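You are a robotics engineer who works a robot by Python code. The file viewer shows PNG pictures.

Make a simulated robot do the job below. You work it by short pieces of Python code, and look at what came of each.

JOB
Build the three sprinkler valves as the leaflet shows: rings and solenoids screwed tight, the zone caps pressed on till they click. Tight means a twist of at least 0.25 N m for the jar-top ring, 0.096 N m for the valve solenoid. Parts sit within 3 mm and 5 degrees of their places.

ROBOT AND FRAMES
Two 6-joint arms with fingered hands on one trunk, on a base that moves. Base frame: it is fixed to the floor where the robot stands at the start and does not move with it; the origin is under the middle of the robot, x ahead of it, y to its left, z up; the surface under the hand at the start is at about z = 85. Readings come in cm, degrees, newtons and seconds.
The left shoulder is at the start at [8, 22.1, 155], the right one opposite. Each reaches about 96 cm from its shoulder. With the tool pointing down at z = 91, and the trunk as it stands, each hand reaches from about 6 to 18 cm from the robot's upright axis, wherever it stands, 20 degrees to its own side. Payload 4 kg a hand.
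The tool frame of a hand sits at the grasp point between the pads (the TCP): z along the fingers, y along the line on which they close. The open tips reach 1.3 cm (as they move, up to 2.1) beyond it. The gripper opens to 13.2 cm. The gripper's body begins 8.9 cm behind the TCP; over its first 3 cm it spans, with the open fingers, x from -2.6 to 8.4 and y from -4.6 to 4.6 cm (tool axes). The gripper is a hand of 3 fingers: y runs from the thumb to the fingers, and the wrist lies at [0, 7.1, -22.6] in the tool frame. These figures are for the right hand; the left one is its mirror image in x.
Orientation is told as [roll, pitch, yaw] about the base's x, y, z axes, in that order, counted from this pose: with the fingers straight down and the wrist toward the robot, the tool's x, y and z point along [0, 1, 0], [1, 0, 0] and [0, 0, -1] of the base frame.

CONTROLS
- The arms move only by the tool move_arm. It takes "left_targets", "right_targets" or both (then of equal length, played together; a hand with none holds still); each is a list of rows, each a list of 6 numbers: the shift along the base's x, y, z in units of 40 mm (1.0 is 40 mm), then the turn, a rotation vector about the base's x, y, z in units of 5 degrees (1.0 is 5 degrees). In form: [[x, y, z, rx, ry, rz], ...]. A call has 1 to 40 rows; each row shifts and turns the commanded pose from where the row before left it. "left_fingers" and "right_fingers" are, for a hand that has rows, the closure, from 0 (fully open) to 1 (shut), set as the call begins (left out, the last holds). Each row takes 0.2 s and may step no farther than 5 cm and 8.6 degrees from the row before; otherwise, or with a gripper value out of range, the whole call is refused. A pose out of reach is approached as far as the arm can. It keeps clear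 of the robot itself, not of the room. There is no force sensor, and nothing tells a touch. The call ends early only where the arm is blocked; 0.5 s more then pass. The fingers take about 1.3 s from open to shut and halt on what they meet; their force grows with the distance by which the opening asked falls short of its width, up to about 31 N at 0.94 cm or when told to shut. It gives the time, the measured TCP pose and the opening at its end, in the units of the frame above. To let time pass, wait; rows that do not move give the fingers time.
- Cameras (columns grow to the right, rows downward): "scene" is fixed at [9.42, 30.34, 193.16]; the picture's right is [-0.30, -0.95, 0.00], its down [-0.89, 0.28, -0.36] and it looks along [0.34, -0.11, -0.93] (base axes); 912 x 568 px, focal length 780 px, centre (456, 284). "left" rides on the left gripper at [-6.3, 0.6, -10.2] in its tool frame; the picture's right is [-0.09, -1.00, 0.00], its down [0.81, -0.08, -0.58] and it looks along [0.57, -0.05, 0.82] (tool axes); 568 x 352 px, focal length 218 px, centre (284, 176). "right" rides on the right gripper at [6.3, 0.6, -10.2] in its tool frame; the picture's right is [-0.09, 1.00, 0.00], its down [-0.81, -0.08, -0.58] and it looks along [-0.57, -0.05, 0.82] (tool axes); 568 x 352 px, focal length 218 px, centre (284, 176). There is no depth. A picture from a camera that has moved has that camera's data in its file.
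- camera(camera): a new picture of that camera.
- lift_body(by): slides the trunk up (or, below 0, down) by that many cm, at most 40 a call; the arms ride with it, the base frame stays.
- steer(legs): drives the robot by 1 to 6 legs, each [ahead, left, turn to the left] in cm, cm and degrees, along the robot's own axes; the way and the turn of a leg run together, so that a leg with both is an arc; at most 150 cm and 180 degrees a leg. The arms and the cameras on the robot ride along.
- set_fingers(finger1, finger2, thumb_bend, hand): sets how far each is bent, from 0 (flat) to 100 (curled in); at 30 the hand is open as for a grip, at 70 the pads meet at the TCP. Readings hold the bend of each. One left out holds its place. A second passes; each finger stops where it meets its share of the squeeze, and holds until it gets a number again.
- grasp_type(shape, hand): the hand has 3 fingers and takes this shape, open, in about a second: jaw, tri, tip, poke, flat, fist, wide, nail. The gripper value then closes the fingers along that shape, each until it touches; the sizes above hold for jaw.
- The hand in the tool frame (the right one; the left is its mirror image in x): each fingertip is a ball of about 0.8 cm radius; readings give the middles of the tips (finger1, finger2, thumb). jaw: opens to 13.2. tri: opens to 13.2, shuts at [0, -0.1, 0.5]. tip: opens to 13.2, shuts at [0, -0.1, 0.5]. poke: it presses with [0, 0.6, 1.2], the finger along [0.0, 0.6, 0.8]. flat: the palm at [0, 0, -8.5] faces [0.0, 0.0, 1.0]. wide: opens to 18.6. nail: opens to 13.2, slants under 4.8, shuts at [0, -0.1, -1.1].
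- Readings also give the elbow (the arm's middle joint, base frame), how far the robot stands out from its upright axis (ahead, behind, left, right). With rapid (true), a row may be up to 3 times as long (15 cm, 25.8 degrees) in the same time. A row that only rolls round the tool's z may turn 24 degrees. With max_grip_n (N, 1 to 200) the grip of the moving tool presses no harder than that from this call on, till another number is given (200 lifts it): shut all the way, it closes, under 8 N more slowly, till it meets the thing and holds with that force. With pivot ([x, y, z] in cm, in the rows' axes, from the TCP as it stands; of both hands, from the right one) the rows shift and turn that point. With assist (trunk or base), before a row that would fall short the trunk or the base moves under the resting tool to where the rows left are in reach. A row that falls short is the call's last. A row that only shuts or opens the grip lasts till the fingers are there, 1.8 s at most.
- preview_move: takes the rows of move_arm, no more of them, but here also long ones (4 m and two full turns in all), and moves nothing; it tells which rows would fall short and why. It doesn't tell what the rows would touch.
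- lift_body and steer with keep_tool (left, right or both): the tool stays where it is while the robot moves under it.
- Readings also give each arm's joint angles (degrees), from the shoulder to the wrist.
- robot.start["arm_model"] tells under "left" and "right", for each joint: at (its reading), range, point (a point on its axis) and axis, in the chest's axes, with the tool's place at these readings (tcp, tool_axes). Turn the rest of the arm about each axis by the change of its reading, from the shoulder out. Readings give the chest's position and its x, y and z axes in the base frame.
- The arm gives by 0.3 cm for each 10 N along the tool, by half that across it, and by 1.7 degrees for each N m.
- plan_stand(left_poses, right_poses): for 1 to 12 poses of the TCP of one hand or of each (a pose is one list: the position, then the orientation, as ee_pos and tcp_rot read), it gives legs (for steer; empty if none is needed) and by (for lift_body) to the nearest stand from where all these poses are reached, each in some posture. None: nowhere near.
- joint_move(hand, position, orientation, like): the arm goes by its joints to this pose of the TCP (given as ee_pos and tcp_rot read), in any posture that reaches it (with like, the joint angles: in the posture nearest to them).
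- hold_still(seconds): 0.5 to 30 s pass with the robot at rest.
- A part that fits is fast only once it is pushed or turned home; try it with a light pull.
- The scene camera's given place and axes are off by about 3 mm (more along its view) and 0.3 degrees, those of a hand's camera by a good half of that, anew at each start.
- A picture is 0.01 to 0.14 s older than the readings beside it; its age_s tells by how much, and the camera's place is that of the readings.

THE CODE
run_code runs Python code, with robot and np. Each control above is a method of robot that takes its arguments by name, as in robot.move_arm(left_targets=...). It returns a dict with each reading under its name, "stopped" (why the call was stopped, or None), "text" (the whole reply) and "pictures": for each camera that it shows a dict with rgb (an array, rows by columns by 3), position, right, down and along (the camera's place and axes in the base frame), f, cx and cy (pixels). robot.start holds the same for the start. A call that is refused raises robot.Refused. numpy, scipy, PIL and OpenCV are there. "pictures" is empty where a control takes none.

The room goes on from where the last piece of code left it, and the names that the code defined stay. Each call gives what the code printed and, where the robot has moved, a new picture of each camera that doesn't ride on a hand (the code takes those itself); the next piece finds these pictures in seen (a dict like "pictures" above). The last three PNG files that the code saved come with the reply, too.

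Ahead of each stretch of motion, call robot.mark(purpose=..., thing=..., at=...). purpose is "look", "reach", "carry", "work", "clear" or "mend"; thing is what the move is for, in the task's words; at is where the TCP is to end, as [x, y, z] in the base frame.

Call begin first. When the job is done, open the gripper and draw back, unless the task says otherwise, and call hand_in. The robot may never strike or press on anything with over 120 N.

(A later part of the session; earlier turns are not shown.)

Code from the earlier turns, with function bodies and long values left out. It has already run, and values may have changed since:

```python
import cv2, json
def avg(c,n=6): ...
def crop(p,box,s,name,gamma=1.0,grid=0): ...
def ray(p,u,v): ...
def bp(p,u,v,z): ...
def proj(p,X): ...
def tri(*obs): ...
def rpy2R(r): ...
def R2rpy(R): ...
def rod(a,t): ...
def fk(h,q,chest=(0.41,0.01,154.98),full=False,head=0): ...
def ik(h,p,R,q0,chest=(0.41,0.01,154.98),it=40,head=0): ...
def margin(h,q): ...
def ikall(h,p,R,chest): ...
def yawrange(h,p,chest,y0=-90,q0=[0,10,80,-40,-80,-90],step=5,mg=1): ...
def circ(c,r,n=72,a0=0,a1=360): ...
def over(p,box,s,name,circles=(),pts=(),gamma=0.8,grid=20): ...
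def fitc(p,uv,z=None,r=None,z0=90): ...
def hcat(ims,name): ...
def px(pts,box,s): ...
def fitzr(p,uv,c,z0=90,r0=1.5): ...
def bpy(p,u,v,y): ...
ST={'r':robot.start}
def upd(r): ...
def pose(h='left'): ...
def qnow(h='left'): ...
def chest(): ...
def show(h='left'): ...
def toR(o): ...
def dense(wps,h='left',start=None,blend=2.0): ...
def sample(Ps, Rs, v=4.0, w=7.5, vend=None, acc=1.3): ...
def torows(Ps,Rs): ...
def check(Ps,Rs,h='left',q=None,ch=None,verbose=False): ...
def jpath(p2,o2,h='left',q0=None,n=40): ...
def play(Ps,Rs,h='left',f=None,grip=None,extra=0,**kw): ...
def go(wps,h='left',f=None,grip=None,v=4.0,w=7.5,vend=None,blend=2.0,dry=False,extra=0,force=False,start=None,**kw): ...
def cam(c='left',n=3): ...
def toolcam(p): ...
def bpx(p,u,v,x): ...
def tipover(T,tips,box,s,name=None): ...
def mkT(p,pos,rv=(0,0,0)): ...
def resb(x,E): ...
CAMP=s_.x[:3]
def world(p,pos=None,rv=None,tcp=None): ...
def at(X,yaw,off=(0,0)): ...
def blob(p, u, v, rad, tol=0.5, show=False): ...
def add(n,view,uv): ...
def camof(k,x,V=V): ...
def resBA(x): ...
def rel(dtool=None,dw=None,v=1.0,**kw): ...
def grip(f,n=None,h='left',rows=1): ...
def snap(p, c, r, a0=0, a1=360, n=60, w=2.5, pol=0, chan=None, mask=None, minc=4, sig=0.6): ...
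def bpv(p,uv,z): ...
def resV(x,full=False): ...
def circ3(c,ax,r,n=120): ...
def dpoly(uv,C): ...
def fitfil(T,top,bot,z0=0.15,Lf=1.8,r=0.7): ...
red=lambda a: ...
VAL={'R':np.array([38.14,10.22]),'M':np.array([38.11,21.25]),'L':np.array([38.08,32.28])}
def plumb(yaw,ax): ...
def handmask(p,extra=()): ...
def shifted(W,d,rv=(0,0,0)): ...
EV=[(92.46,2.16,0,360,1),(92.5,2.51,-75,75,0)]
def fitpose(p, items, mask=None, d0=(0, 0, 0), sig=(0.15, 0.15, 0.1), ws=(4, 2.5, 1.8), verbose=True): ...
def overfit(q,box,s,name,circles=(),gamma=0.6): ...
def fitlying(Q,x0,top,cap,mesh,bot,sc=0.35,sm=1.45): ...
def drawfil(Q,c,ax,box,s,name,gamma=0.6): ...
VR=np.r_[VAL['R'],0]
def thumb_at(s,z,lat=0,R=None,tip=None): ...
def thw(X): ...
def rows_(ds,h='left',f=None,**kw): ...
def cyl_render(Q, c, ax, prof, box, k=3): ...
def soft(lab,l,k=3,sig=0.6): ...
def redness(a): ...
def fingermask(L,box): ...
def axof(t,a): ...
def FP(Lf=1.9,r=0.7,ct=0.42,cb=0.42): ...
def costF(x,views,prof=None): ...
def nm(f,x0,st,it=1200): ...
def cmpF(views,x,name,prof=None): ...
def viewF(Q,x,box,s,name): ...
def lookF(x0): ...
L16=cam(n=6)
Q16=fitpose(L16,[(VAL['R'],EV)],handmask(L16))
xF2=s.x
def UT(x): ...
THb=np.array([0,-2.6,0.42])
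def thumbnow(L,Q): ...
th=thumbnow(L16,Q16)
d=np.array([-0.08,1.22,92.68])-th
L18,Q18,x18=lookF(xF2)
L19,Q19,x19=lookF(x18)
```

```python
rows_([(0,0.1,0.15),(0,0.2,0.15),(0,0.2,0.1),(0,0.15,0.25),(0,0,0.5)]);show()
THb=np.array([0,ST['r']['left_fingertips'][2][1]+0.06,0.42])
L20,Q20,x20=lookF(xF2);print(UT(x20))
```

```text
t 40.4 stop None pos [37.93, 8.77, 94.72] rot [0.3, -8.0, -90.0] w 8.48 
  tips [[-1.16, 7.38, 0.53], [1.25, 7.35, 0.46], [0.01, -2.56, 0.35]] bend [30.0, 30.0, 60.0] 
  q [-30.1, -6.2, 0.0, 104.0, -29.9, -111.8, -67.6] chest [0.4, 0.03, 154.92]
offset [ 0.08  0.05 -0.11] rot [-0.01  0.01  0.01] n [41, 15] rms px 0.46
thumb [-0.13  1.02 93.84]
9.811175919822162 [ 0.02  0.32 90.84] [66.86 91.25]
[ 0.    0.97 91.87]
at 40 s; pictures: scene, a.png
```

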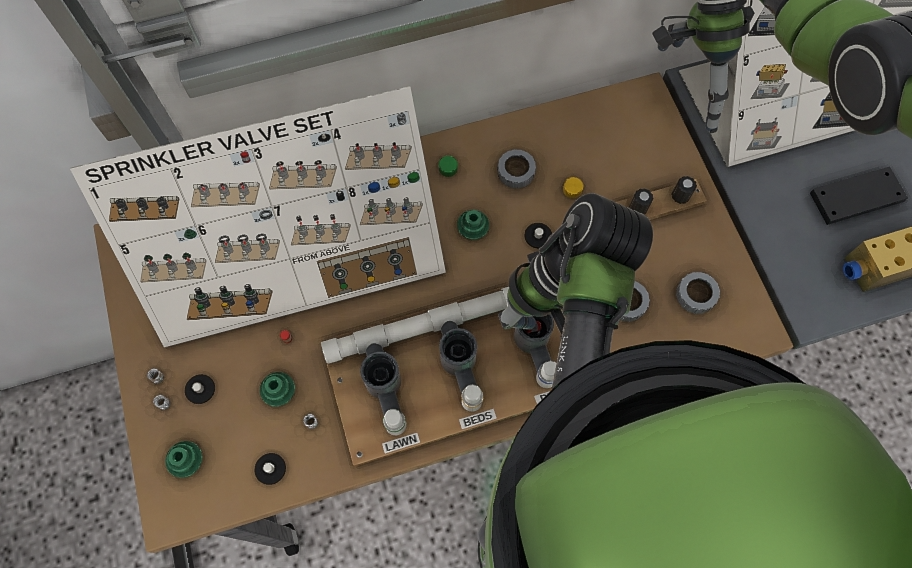

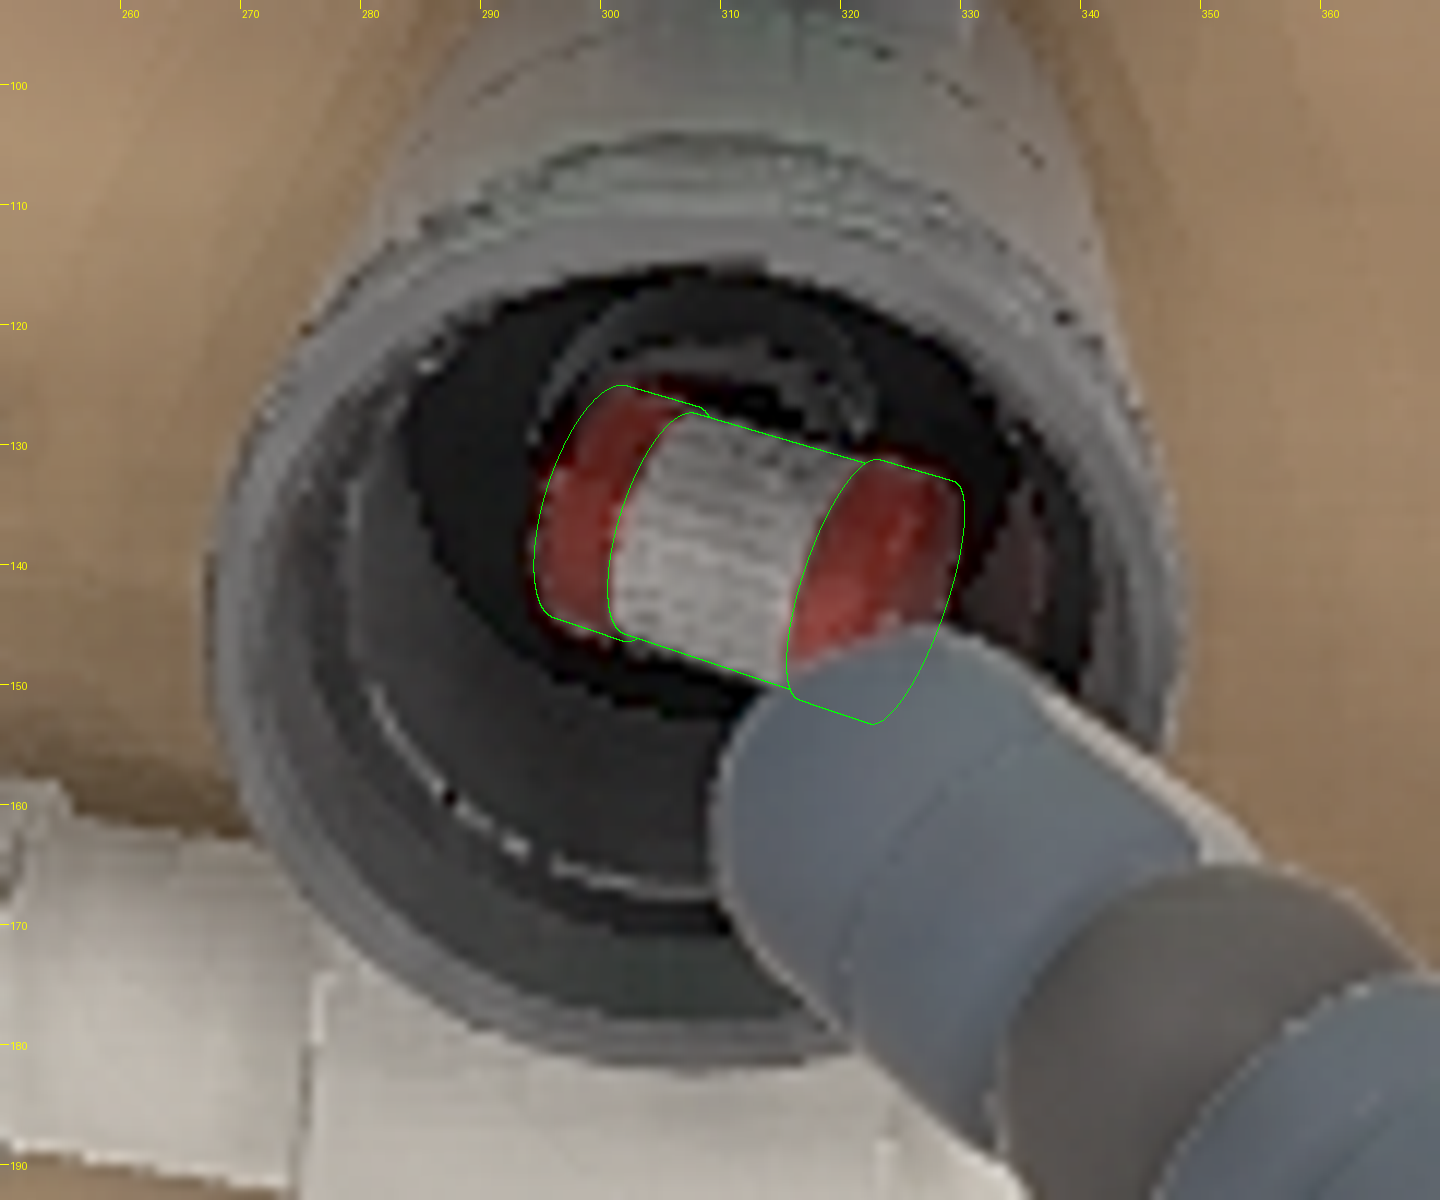

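```python
r=upd(robot.lift_body(by=3.3,keep_tool='left'));show();print(r['trunk travel left (down, up)'])
p,R=pose()
go([(p+[0.1,-1.2,0.8],R),(p+[0.15,-3.7,0.8],R)],v=1.5,blend=0.8);show()
upd(robot.set_fingers(thumb_bend=48,hand='left'));show()
THb=np.array(ST['r']['left_fingertips'][2])*[0,1,1]+[0,0.05,0.03]
L21,Q21,x21=lookF(x20)
tipover(mkT(L21,CAMP),[THb],(320,120,410,200),16,'b.png')
```

```text
t 41.6 stop None pos [37.97, 8.77, 94.67] rot [0.3, -8.0, -90.0] w 8.48 
  tips [[-1.16, 7.38, 0.53], [1.25, 7.35, 0.46], [0.01, -2.56, 0.35]] bend [30.0, 30.0, 60.0] 
  q [-30.1, -6.0, 0.0, 98.3, -28.9, -107.0, -64.8] chest [0.33, -0.12, 158.23]
[-83.6, 0.4]
t 42.8 stop None pos [38.01, 5.1, 95.56] rot [0.3, -7.9, -90.0] w 8.48 
  tips [[-1.16, 7.38, 0.53], [1.25, 7.35, 0.46], [0.01, -2.56, 0.35]] bend [30.0, 30.0, 60.0] 
  q [-35.1, -3.0, 0.0, 96.7, -27.9, -110.7, -60.9] chest [0.35, -0.15, 158.23]
t 43.7 stop None pos [38.0, 5.08, 95.61] rot [0.3, -8.0, -90.0] w 10.45 
  tips [[-1.16, 7.38, 0.53], [1.25, 7.35, 0.46], [0.02, -4.54, 0.38]] bend [30.0, 30.0, 48.0] 
  q [-35.1, -3.0, 0.0, 96.7, -27.9, -110.7, -60.9] chest [0.35, -0.13, 158.23]
offset [ 0.15 -0.02 -0.07] rot [ 0.01  0.01 -0.01] n [36, 8] rms px 0.5
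thumb [ 0.01 -0.77 94.51]
17.038180081559652 [ 0.06  0.32 90.86] [63.64 93.39]
at 44 s; pictures: scene, a.png, b.png
```

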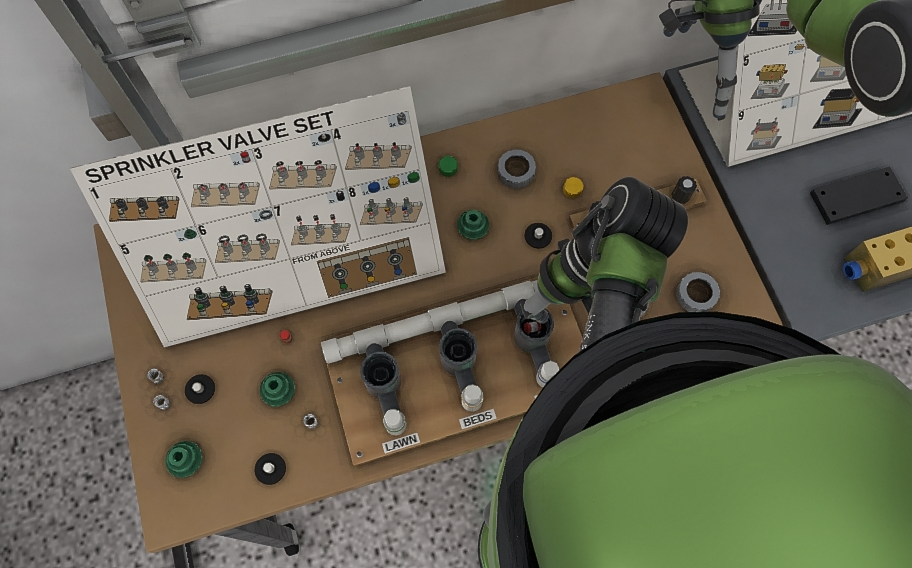

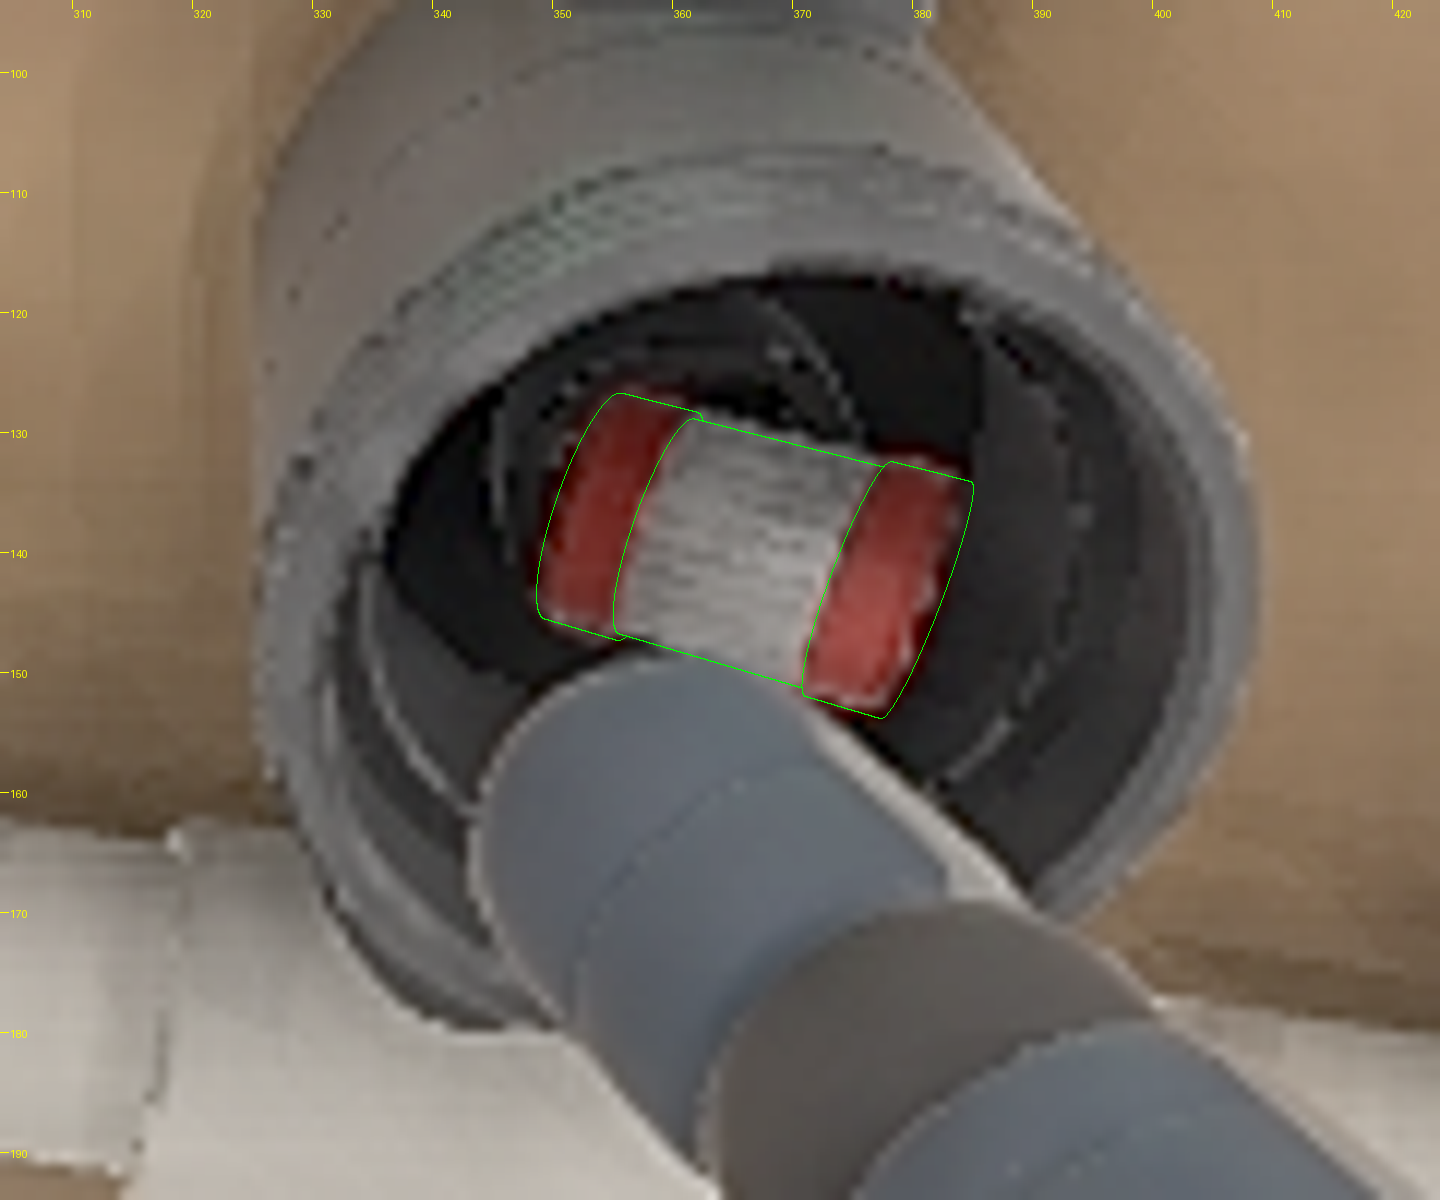

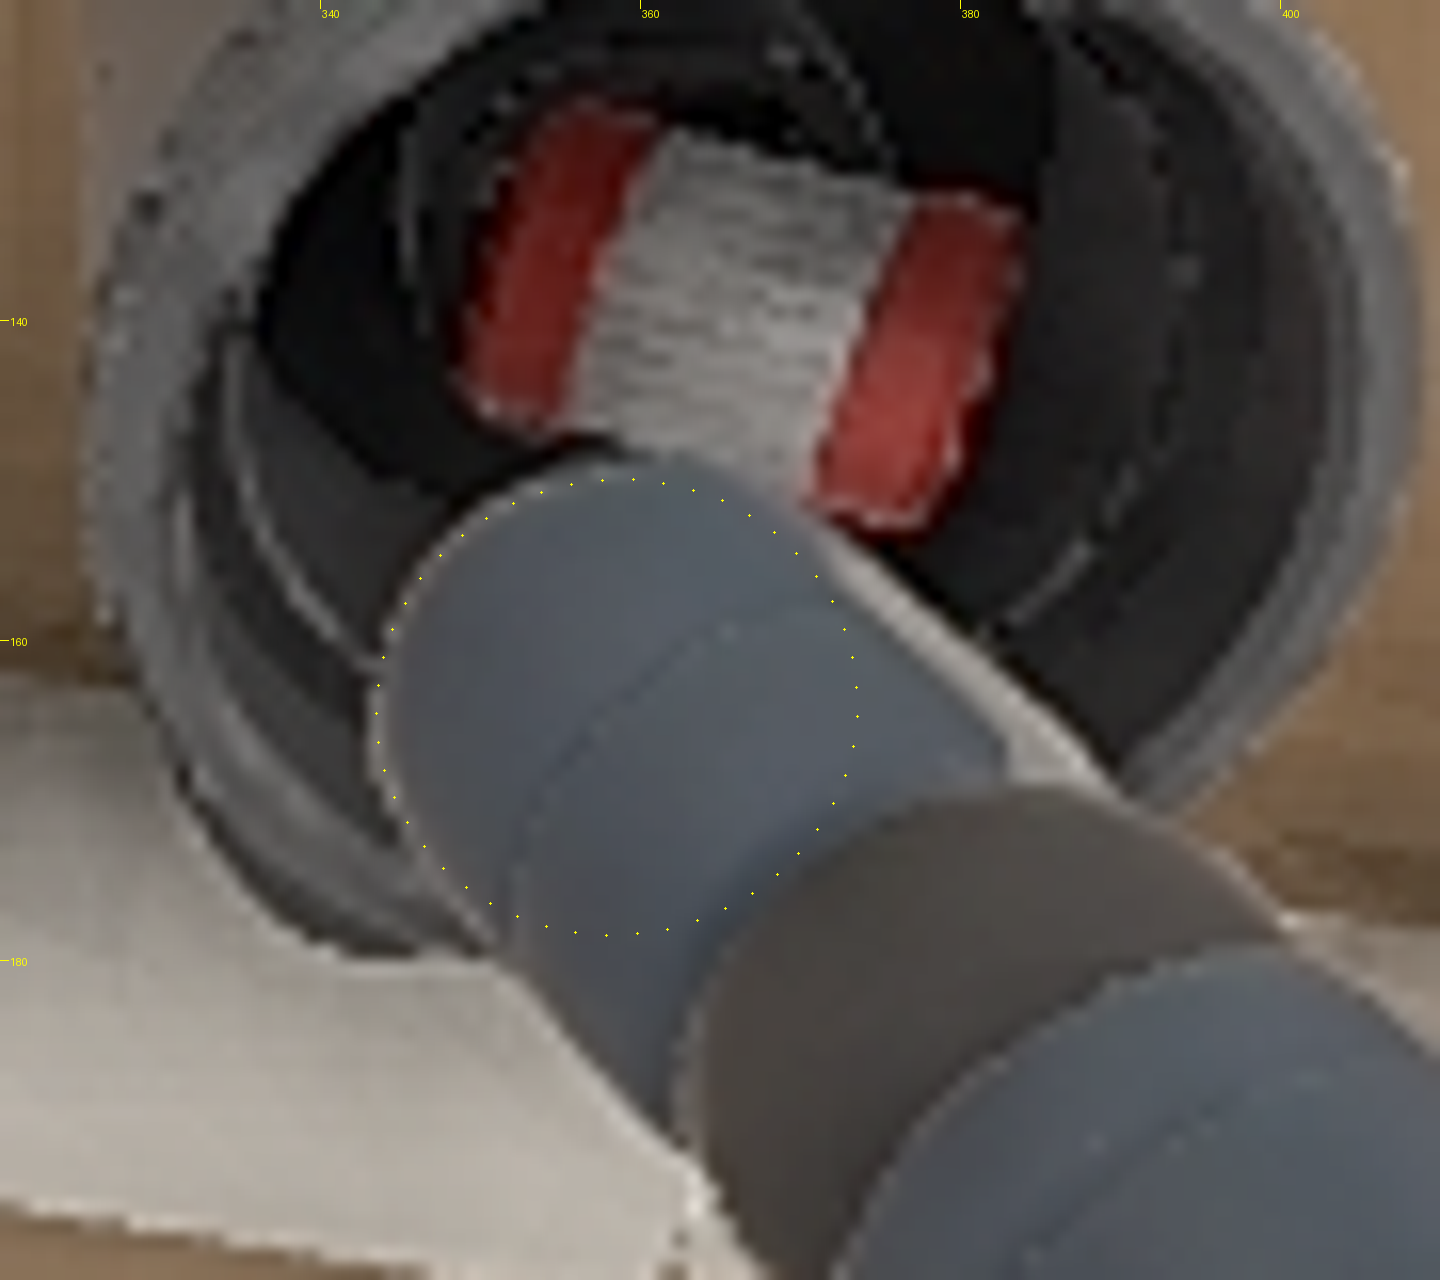

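```python
th=thumbnow(L21,Q21);d=np.array([0.02,-0.87,92.0])-th
rows_([d*[0.6,0.6,0.2],d*[0.4,0.4,0.3],d*[0,0,0.22],d*[0,0,0.12],d*[0,0,0.06],d*[0,0,0.05],d*[0,0,0.05]]);show()
THb=np.array(ST['r']['left_fingertips'][2])*[0,1,1]+[0,0.05,0.03]
L22,Q22,x22=lookF(x20)
```

```text
t 45.4 stop None pos [38.17, 4.91, 93.04] rot [0.3, -8.0, -90.0] w 10.44 
  tips [[-1.16, 7.38, 0.53], [1.25, 7.35, 0.46], [0.02, -4.54, 0.38]] bend [30.0, 30.0, 48.0] 
  q [-35.3, -2.6, 0.0, 92.1, -27.2, -107.0, -58.6] chest [0.35, -0.14, 158.23]
offset [-0.07  0.07 -0.08] rot [0.   0.05 0.01] n [41, 12] rms px 0.36
thumb [-0.04 -0.85 91.93]
136.42111666435483 [ 0.    0.48 90.77] [46.56 95.75]
at 45 s; pictures: scene, a.png
```

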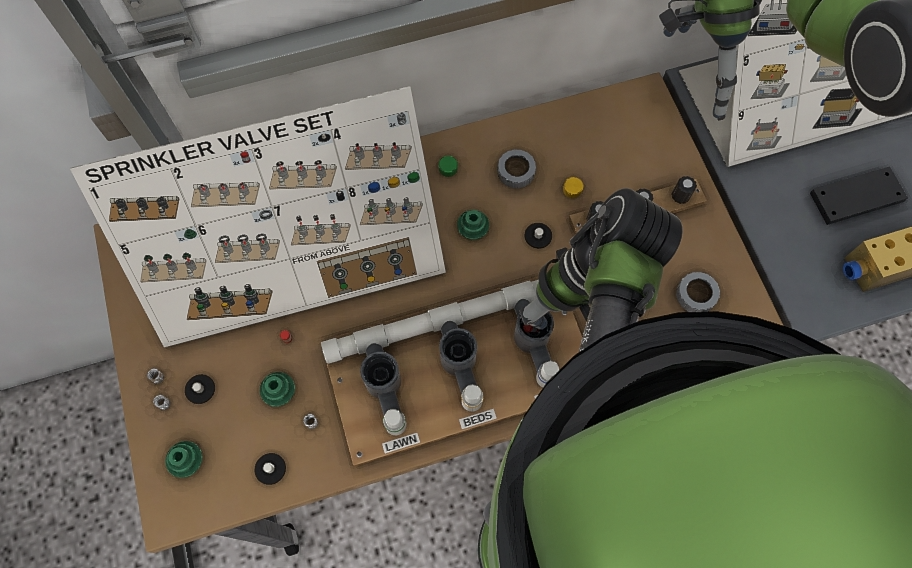

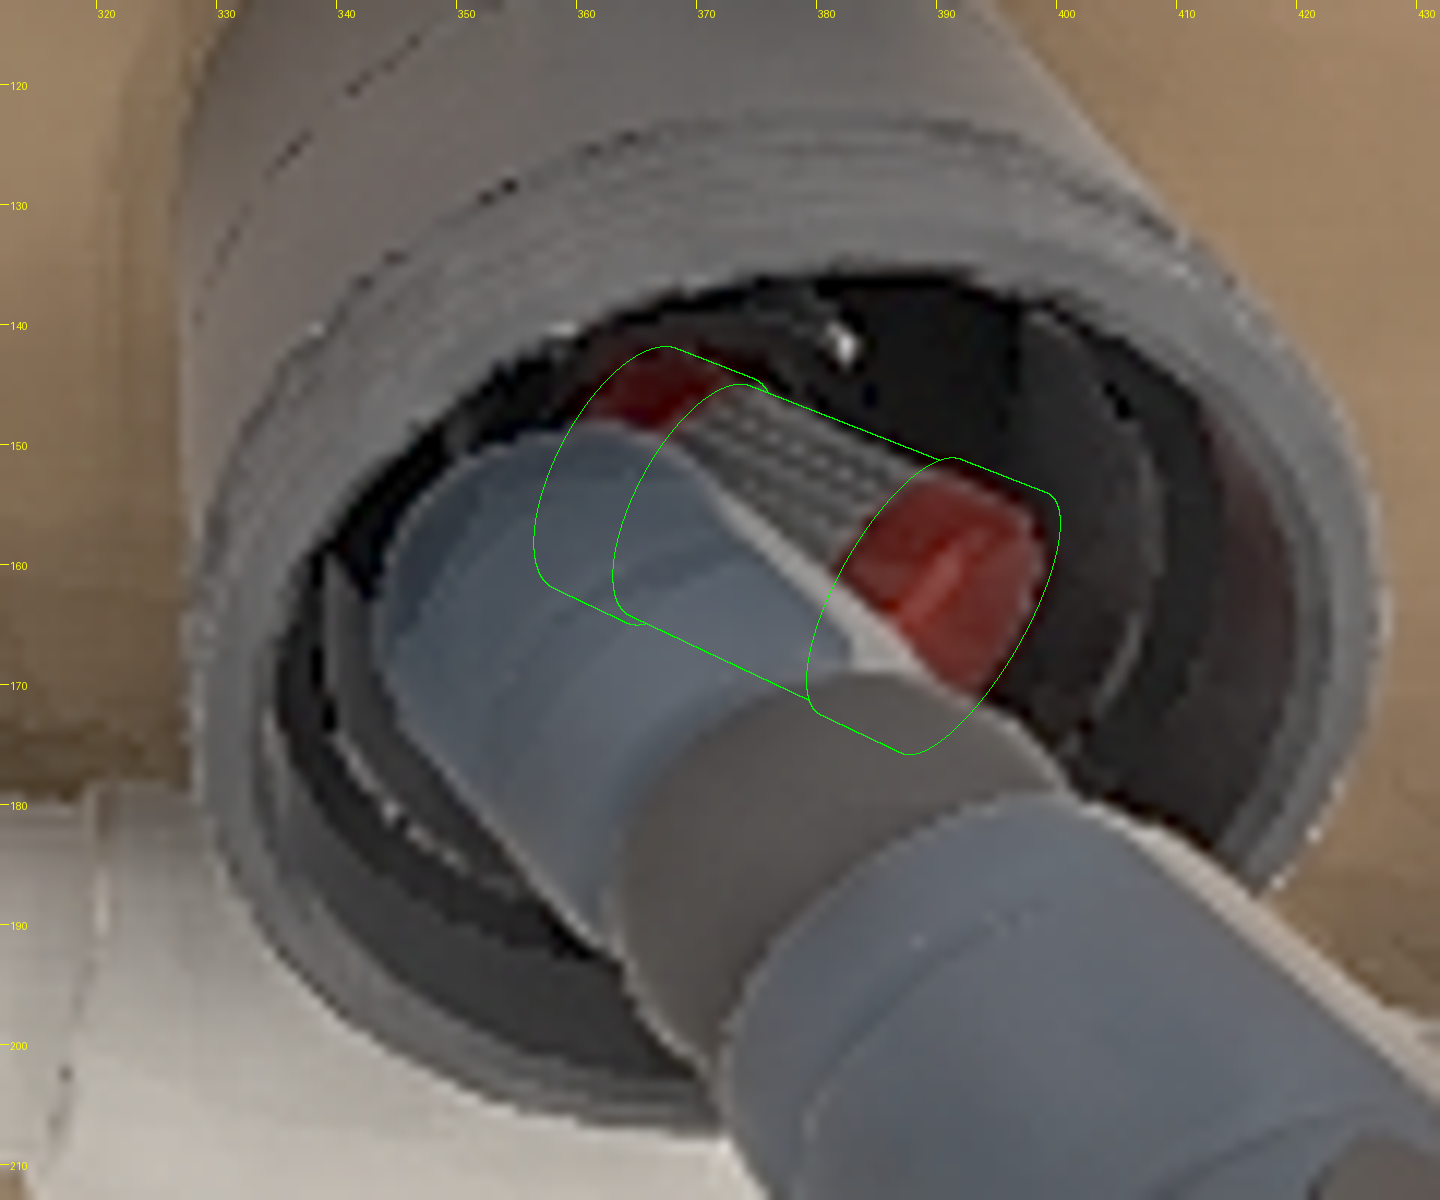

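```python
rows_([(0.02,0,-0.09),(0.02,0,-0.08),(0,0,-0.08)]);show()
def redness(a):
    a=a.astype(float);return np.clip(((a[...,0]-(a[...,1]+a[...,2])/2)/(a.sum(2)/3+25)-0.25)/0.4,0,1)
THb=np.array(ST['r']['left_fingertips'][2])*[0,1,1]+[0,0.05,0.03]
L23,Q23,x23=lookF(x22)
```

```text
t 46.6 stop None pos [38.1, 4.9, 92.9] rot [0.4, -8.0, -90.2] w 10.39 
  tips [[-1.16, 7.38, 0.53], [1.25, 7.35, 0.46], [0.03, -4.52, 0.5]] bend [30.0, 30.0, 47.0] 
  q [-35.3, -2.3, 0.0, 91.4, -27.2, -106.6, -58.5] chest [0.49, -0.19, 158.35]
offset [ 0.15 -0.   -0.13] rot [-0.03  0.02 -0.01] n [36, 13] rms px 0.36
thumb [ 0.12 -0.98 91.62]
181.01661714673165 [ 0.14  0.53 90.57] [36.92 93.8 ]
at 47 s; pictures: scene, a.png
```

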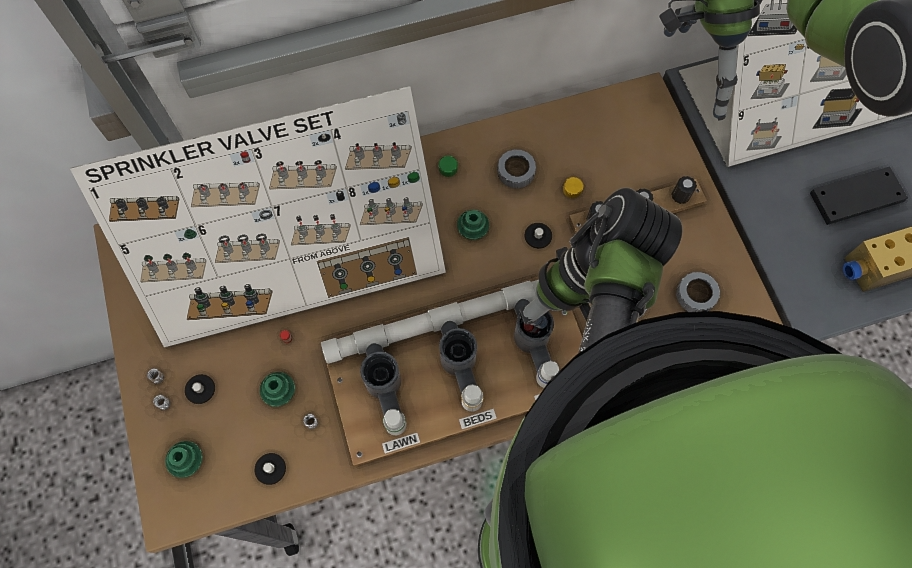

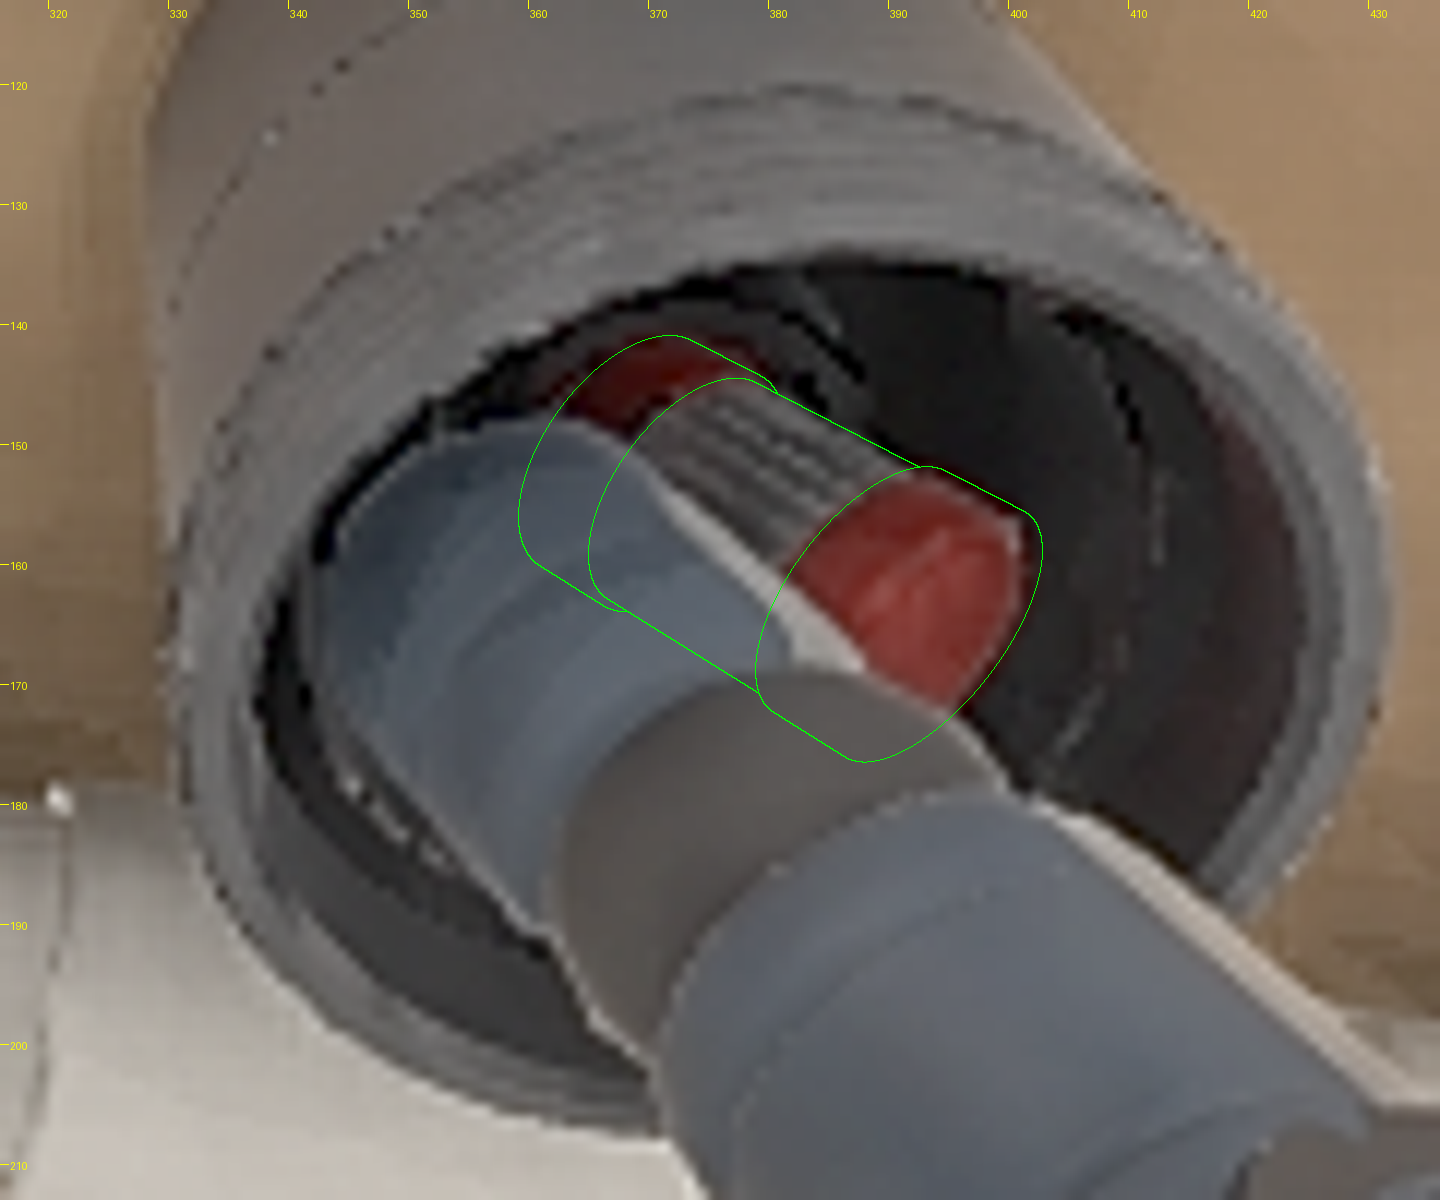

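```python
rows_([(0,-0.03,0.15),(0,0,0.3),(0,0,0.6),(0,0,0.8),(0,0,0.5)]);show()
THb=np.array(ST['r']['left_fingertips'][2])*[0,1,1]+[0,0.05,0.03]
def redness(a):
    a=a.astype(float);return np.clip(((a[...,0]-(a[...,1]+a[...,2])/2)/(a.sum(2)/3+25)-0.15)/0.45,0,1)
L24,Q24,x24=lookF(x23);print(UT(x24))
```

```text
t 48.2 stop None pos [38.05, 4.96, 95.12] rot [0.2, -8.0, -90.1] w 10.49 
  tips [[-1.16, 7.38, 0.53], [1.25, 7.35, 0.46], [-0.07, -4.49, 0.44]] bend [30.0, 30.0, 48.0] 
  q [-35.2, -2.9, 0.0, 95.7, -27.7, -109.9, -60.3] chest [0.47, -0.19, 158.23]
offset [ 0.04  0.06 -0.16] rot [0.01 0.02 0.  ] n [37, 9] rms px 0.44
thumb [-0.05 -0.86 93.87]
11.364638102251952 [-0.01  0.37 90.78] [ 55.7  102.71]
[-0.11  0.8  91.91]
at 48 s; pictures: scene, a.png
```

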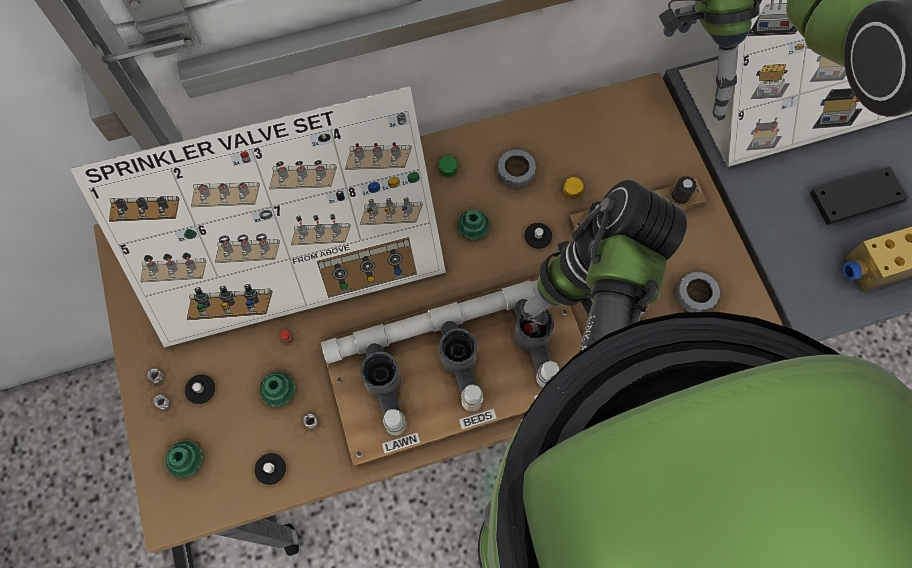

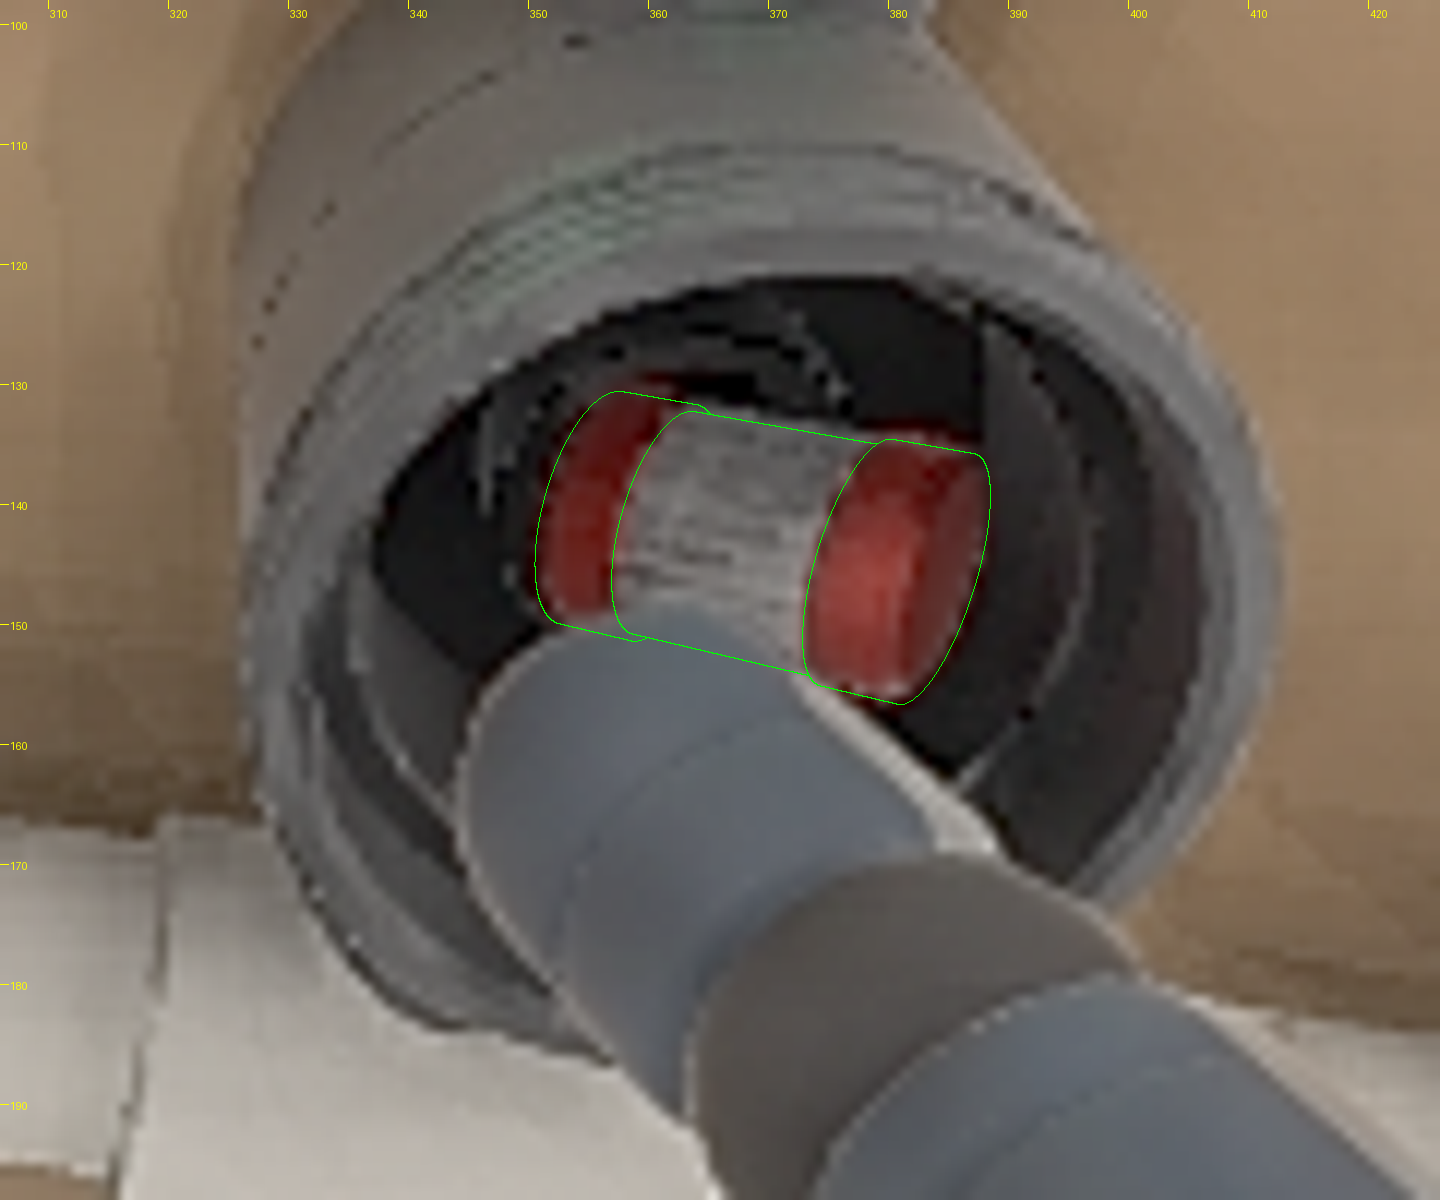

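```python
def wellh(rho,R=0.74,Rc=0.87,dc=0.15):
    return np.where(rho<R,89.5,np.where(rho<Rc,90.4-dc*(Rc-rho)/(Rc-R),np.where(rho<1.02,90.4,89.5)))
def filpts(r=0.69,ch=0.06):
    t=np.linspace(0,np.pi,91);P=[]
    prof=[(-1,rr) for rr in np.linspace(0,r-ch,25)]+[(-1+ch*k,r-ch+ch*k) for k in(0.5,1)]+[(s,r) for s in np.linspace(-1+ch,1,120)]
    for s,rr in prof:P.append(np.stack([rr*np.cos(t),rr*np.sin(t),np.full_like(t,s)],1))
    return np.vstack(P)
for R_,ch in((0.74,0.06),(0.74,0.001),(0.78,0.06)):
  Pf=filpts(ch=ch);print('R',R_,'ch',ch)
  for th in(80,70,60,50,45,40,35,30,25,20,15,10):
    t=np.radians(th);S=Pf[:,0]*np.cos(t)+Pf[:,2]*np.sin(t);Z=-Pf[:,0]*np.sin(t)+Pf[:,2]*np.cos(t)
    ss=np.arange(-0.1,0.7,0.01);zs=[(wellh(np.hypot(S+s,Pf[:,1]),R=R_)-Z).max() for s in ss];i=int(np.argmin(zs))
    s,z=ss[i],zs[i]
    print('  ',th,round(s,2),round(z,3),'UB',np.round([s-np.sin(t)-0.69*np.cos(t),z-np.cos(t)+0.69*np.sin(t)],2),'UT',np.round([s+np.sin(t)-0.69*np.cos(t),z+np.cos(t)+0.69*np.sin(t)],2))
```

```text
R 0.74 ch 0.06
   80 0.21 90.982 UB [-0.89 91.49] UT [ 1.07 91.84]
   70 0.3 90.924 UB [-0.88 91.23] UT [ 1.   91.91]
   60 0.37 90.905 UB [-0.84 91.  ] UT [ 0.89 92.  ]
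   50 0.4 90.904 UB [-0.81 90.79] UT [ 0.72 92.08]
   45 0.4 90.906 UB [-0.8  90.69] UT [ 0.62 92.1 ]
   40 0.39 90.91 UB [-0.78 90.59] UT [ 0.5  92.12]
   35 0.37 90.924 UB [-0.77 90.5 ] UT [ 0.38 92.14]
   30 0.33 90.918 UB [-0.77 90.4 ] UT [ 0.23 92.13]
   25 0.29 90.912 UB [-0.76 90.3 ] UT [ 0.09 92.11]
   20 0.23 90.865 UB [-0.76 90.16] UT [-0.08 92.04]
   15 0.17 90.786 UB [-0.76 90.  ] UT [-0.24 91.93]
   10 0.11 90.64 UB [-0.74 89.78] UT [-0.4  91.74]
R 0.74 ch 0.001
   80 0.25 90.991 UB [-0.85 91.5 ] UT [ 1.11 91.84]
   70 0.35 90.943 UB [-0.83 91.25] UT [ 1.05 91.93]
   60 0.42 90.934 UB [-0.79 91.03] UT [ 0.94 92.03]
   50 0.45 90.946 UB [-0.76 90.83] UT [ 0.77 92.12]
   45 0.44 90.946 UB [-0.76 90.73] UT [ 0.66 92.14]
   40 0.43 90.954 UB [-0.74 90.63] UT [ 0.54 92.16]
   35 0.4 90.965 UB [-0.74 90.54] UT [ 0.41 92.18]
   30 0.36 90.97 UB [-0.74 90.45] UT [ 0.26 92.18]
   25 0.31 90.96 UB [-0.74 90.35] UT [ 0.11 92.16]
   20 0.26 90.941 UB [-0.73 90.24] UT [-0.05 92.12]
   15 0.19 90.86 UB [-0.74 90.07] UT [-0.22 92.  ]
   10 0.12 90.695 UB [-0.73 89.83] UT [-0.39 91.8 ]
R 0.78 ch 0.06
   80 0.19 90.979 UB [-0.91 91.49] UT [ 1.05 91.83]
   70 0.26 90.911 UB [-0.92 91.22] UT [ 0.96 91.9 ]
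   60 0.32 90.876 UB [-0.89 90.97] UT [ 0.84 91.97]
   50 0.35 90.862 UB [-0.86 90.75] UT [ 0.67 92.03]
   45 0.35 90.852 UB [-0.85 90.63] UT [ 0.57 92.05]
   40 0.34 90.839 UB [-0.83 90.52] UT [ 0.45 92.05]
   35 0.32 90.823 UB [-0.82 90.4 ] UT [ 0.33 92.04]
   30 0.29 90.781 UB [-0.81 90.26] UT [ 0.19 91.99]
   25 0.25 90.745 UB [-0.8  90.13] UT [ 0.05 91.94]
   20 0.19 90.655 UB [-0.8  89.95] UT [-0.12 91.83]
   15 0.13 90.629 UB [-0.8  89.84] UT [-0.28 91.77]
   10 0.07 90.594 UB [-0.78 89.73] UT [-0.44 91.7 ]
at 48 s; pictures: none, as the robot has not moved
```

```python
THb=np.array([0,-4.49,0.42])
th=thumbnow(L24,Q24);d=np.array([0.08,-1.03,91.68])-th;print(d)
rows_([d*[0.6,0.6,0.15],d*[0.4,0.4,0.25],d*[0,0,0.22],d*[0,0,0.14],d*[0,0,0.07],d*[0,0,0.06],d*[0,0,0.06],d*[0,0,0.05]]);show()
def lookF(x0,zp=90.85):
    L=cam(n=4);Q=fitpose(L,[(VAL['R'],EV)],handmask(L));print('thumb',thumbnow(L,Q))
    u,v=proj(Q,[38.14,10.4,90.9]);box=(int(u-26),int(v-20),int(u+26),int(v+22))
    pf=FP(2.0,0.69,0.43,0.45);hm=handmask(L)[box[1]:box[3],box[0]:box[2]];hm=cv2.erode(hm.astype(np.uint8),np.ones((5,5),np.uint8))>0
    R_=redness(Q['rgb'][box[1]:box[3],box[0]:box[2]]);ok=~(hm|fingermask(Q,box))
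    def cost(x):
        lab,_=cyl_render(Q,x[:3],axof(x[3],x[4]),pf,box);return (((soft(lab,1)-R_)*ok)**2).sum()+((x[2]-zp)/0.06)**2
    best=None
    for dt in(0,-0.35,-0.7):
        s=nm(cost,x0[:5]+[0,0,0,dt,0],[.06,.06,.06,.1,.1],400)
        if best is None or s.fun<best.fun:best=s
    x=best.x;print(best.fun,x[:3]-VR,np.degrees(x[3:5]))
    viewF(Q,x,(int(u-60),int(v-45),int(u+60),int(v+55)),12,'a.png');return L,Q,x
L25,Q25,x25=lookF(x22)
```

```text
[ 0.13 -0.22 -2.24]
t 50.0 stop None pos [38.4, 4.76, 92.9] rot [0.2, -8.0, -90.1] w 10.49 
  tips [[-1.16, 7.38, 0.53], [1.25, 7.35, 0.46], [-0.07, -4.49, 0.44]] bend [30.0, 30.0, 48.0] 
  q [-35.3, -2.0, 0.0, 91.2, -27.1, -106.7, -58.5] chest [0.49, -0.2, 158.23]
offset [ 0.02 -0.   -0.1 ] rot [ 0.02  0.04 -0.  ] n [32, 13] rms px 0.41
thumb [ 0.28 -1.07 91.76]
13.623055477207698 [-0.05  0.39 90.82] [ 45.03 109.76]
at 50 s; pictures: scene, a.png
```

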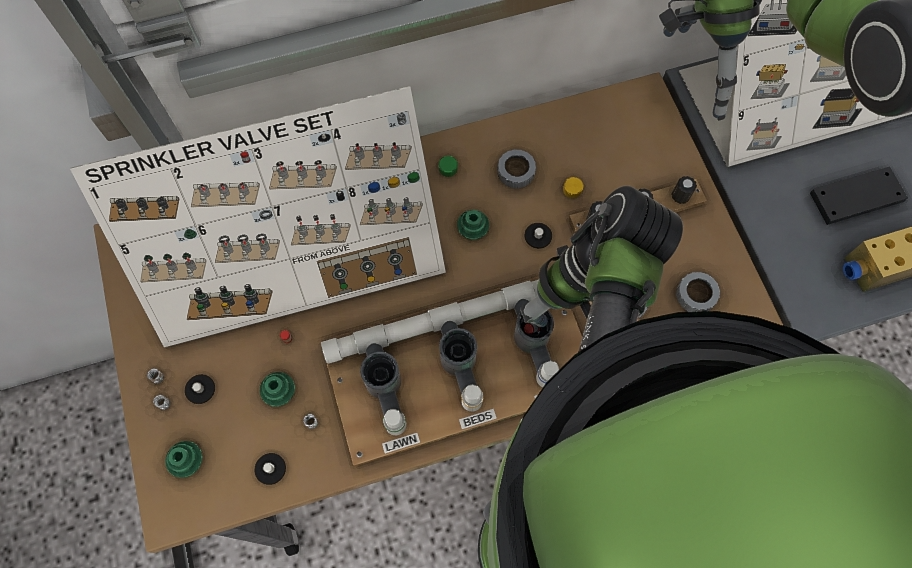

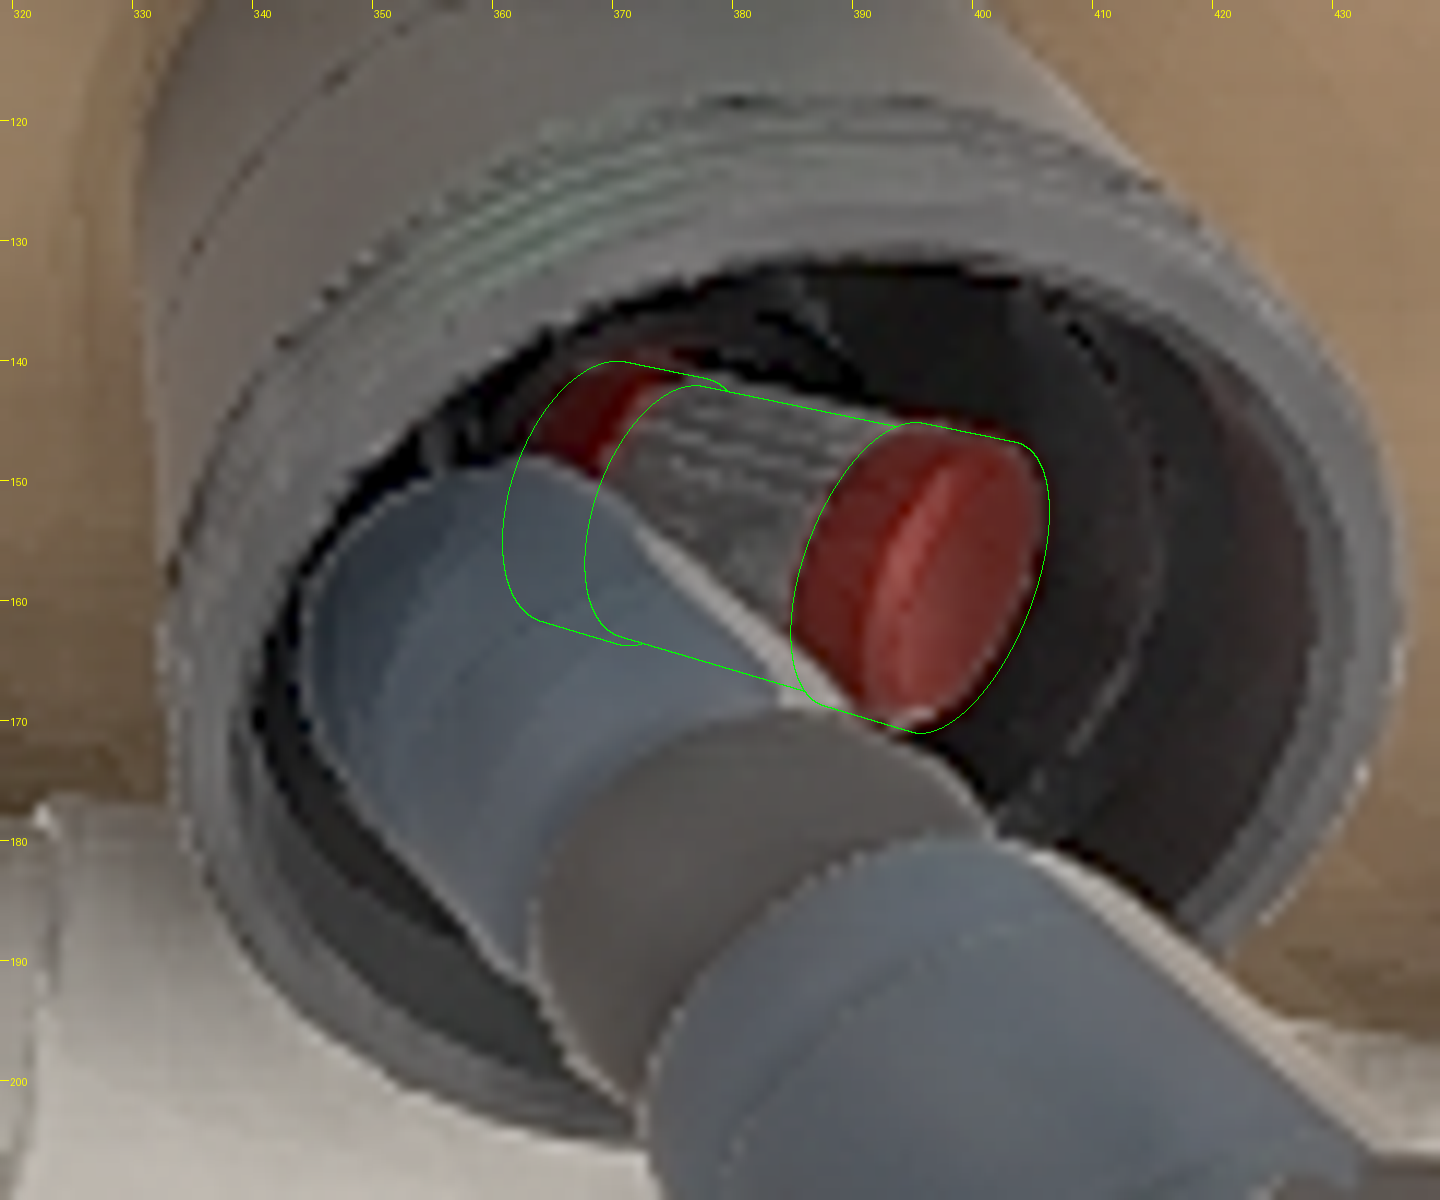

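```python
rows_([(-0.02,0.01,-0.07),(-0.02,0.01,-0.07),(0,0,-0.06)]);show()
L26,Q26,x26=lookF(x25)
```

```text
t 50.6 stop None pos [38.3, 4.78, 92.76] rot [0.2, -7.9, -90.1] w 10.41 
  tips [[-1.16, 7.38, 0.53], [1.25, 7.35, 0.46], [-0.07, -4.49, 0.44]] bend [30.0, 30.0, 48.0] 
  q [-35.4, -2.1, 0.0, 91.0, -27.1, -106.5, -58.3] chest [0.49, -0.22, 158.23]
offset [ 0.01  0.   -0.15] rot [-0.02  0.02 -0.  ] n [34, 12] rms px 0.47
thumb [ 0.17 -1.05 91.58]
12.3585395338908 [-0.09  0.34 90.84] [ 41.45 122.9 ]
at 51 s; pictures: scene, a.png
```

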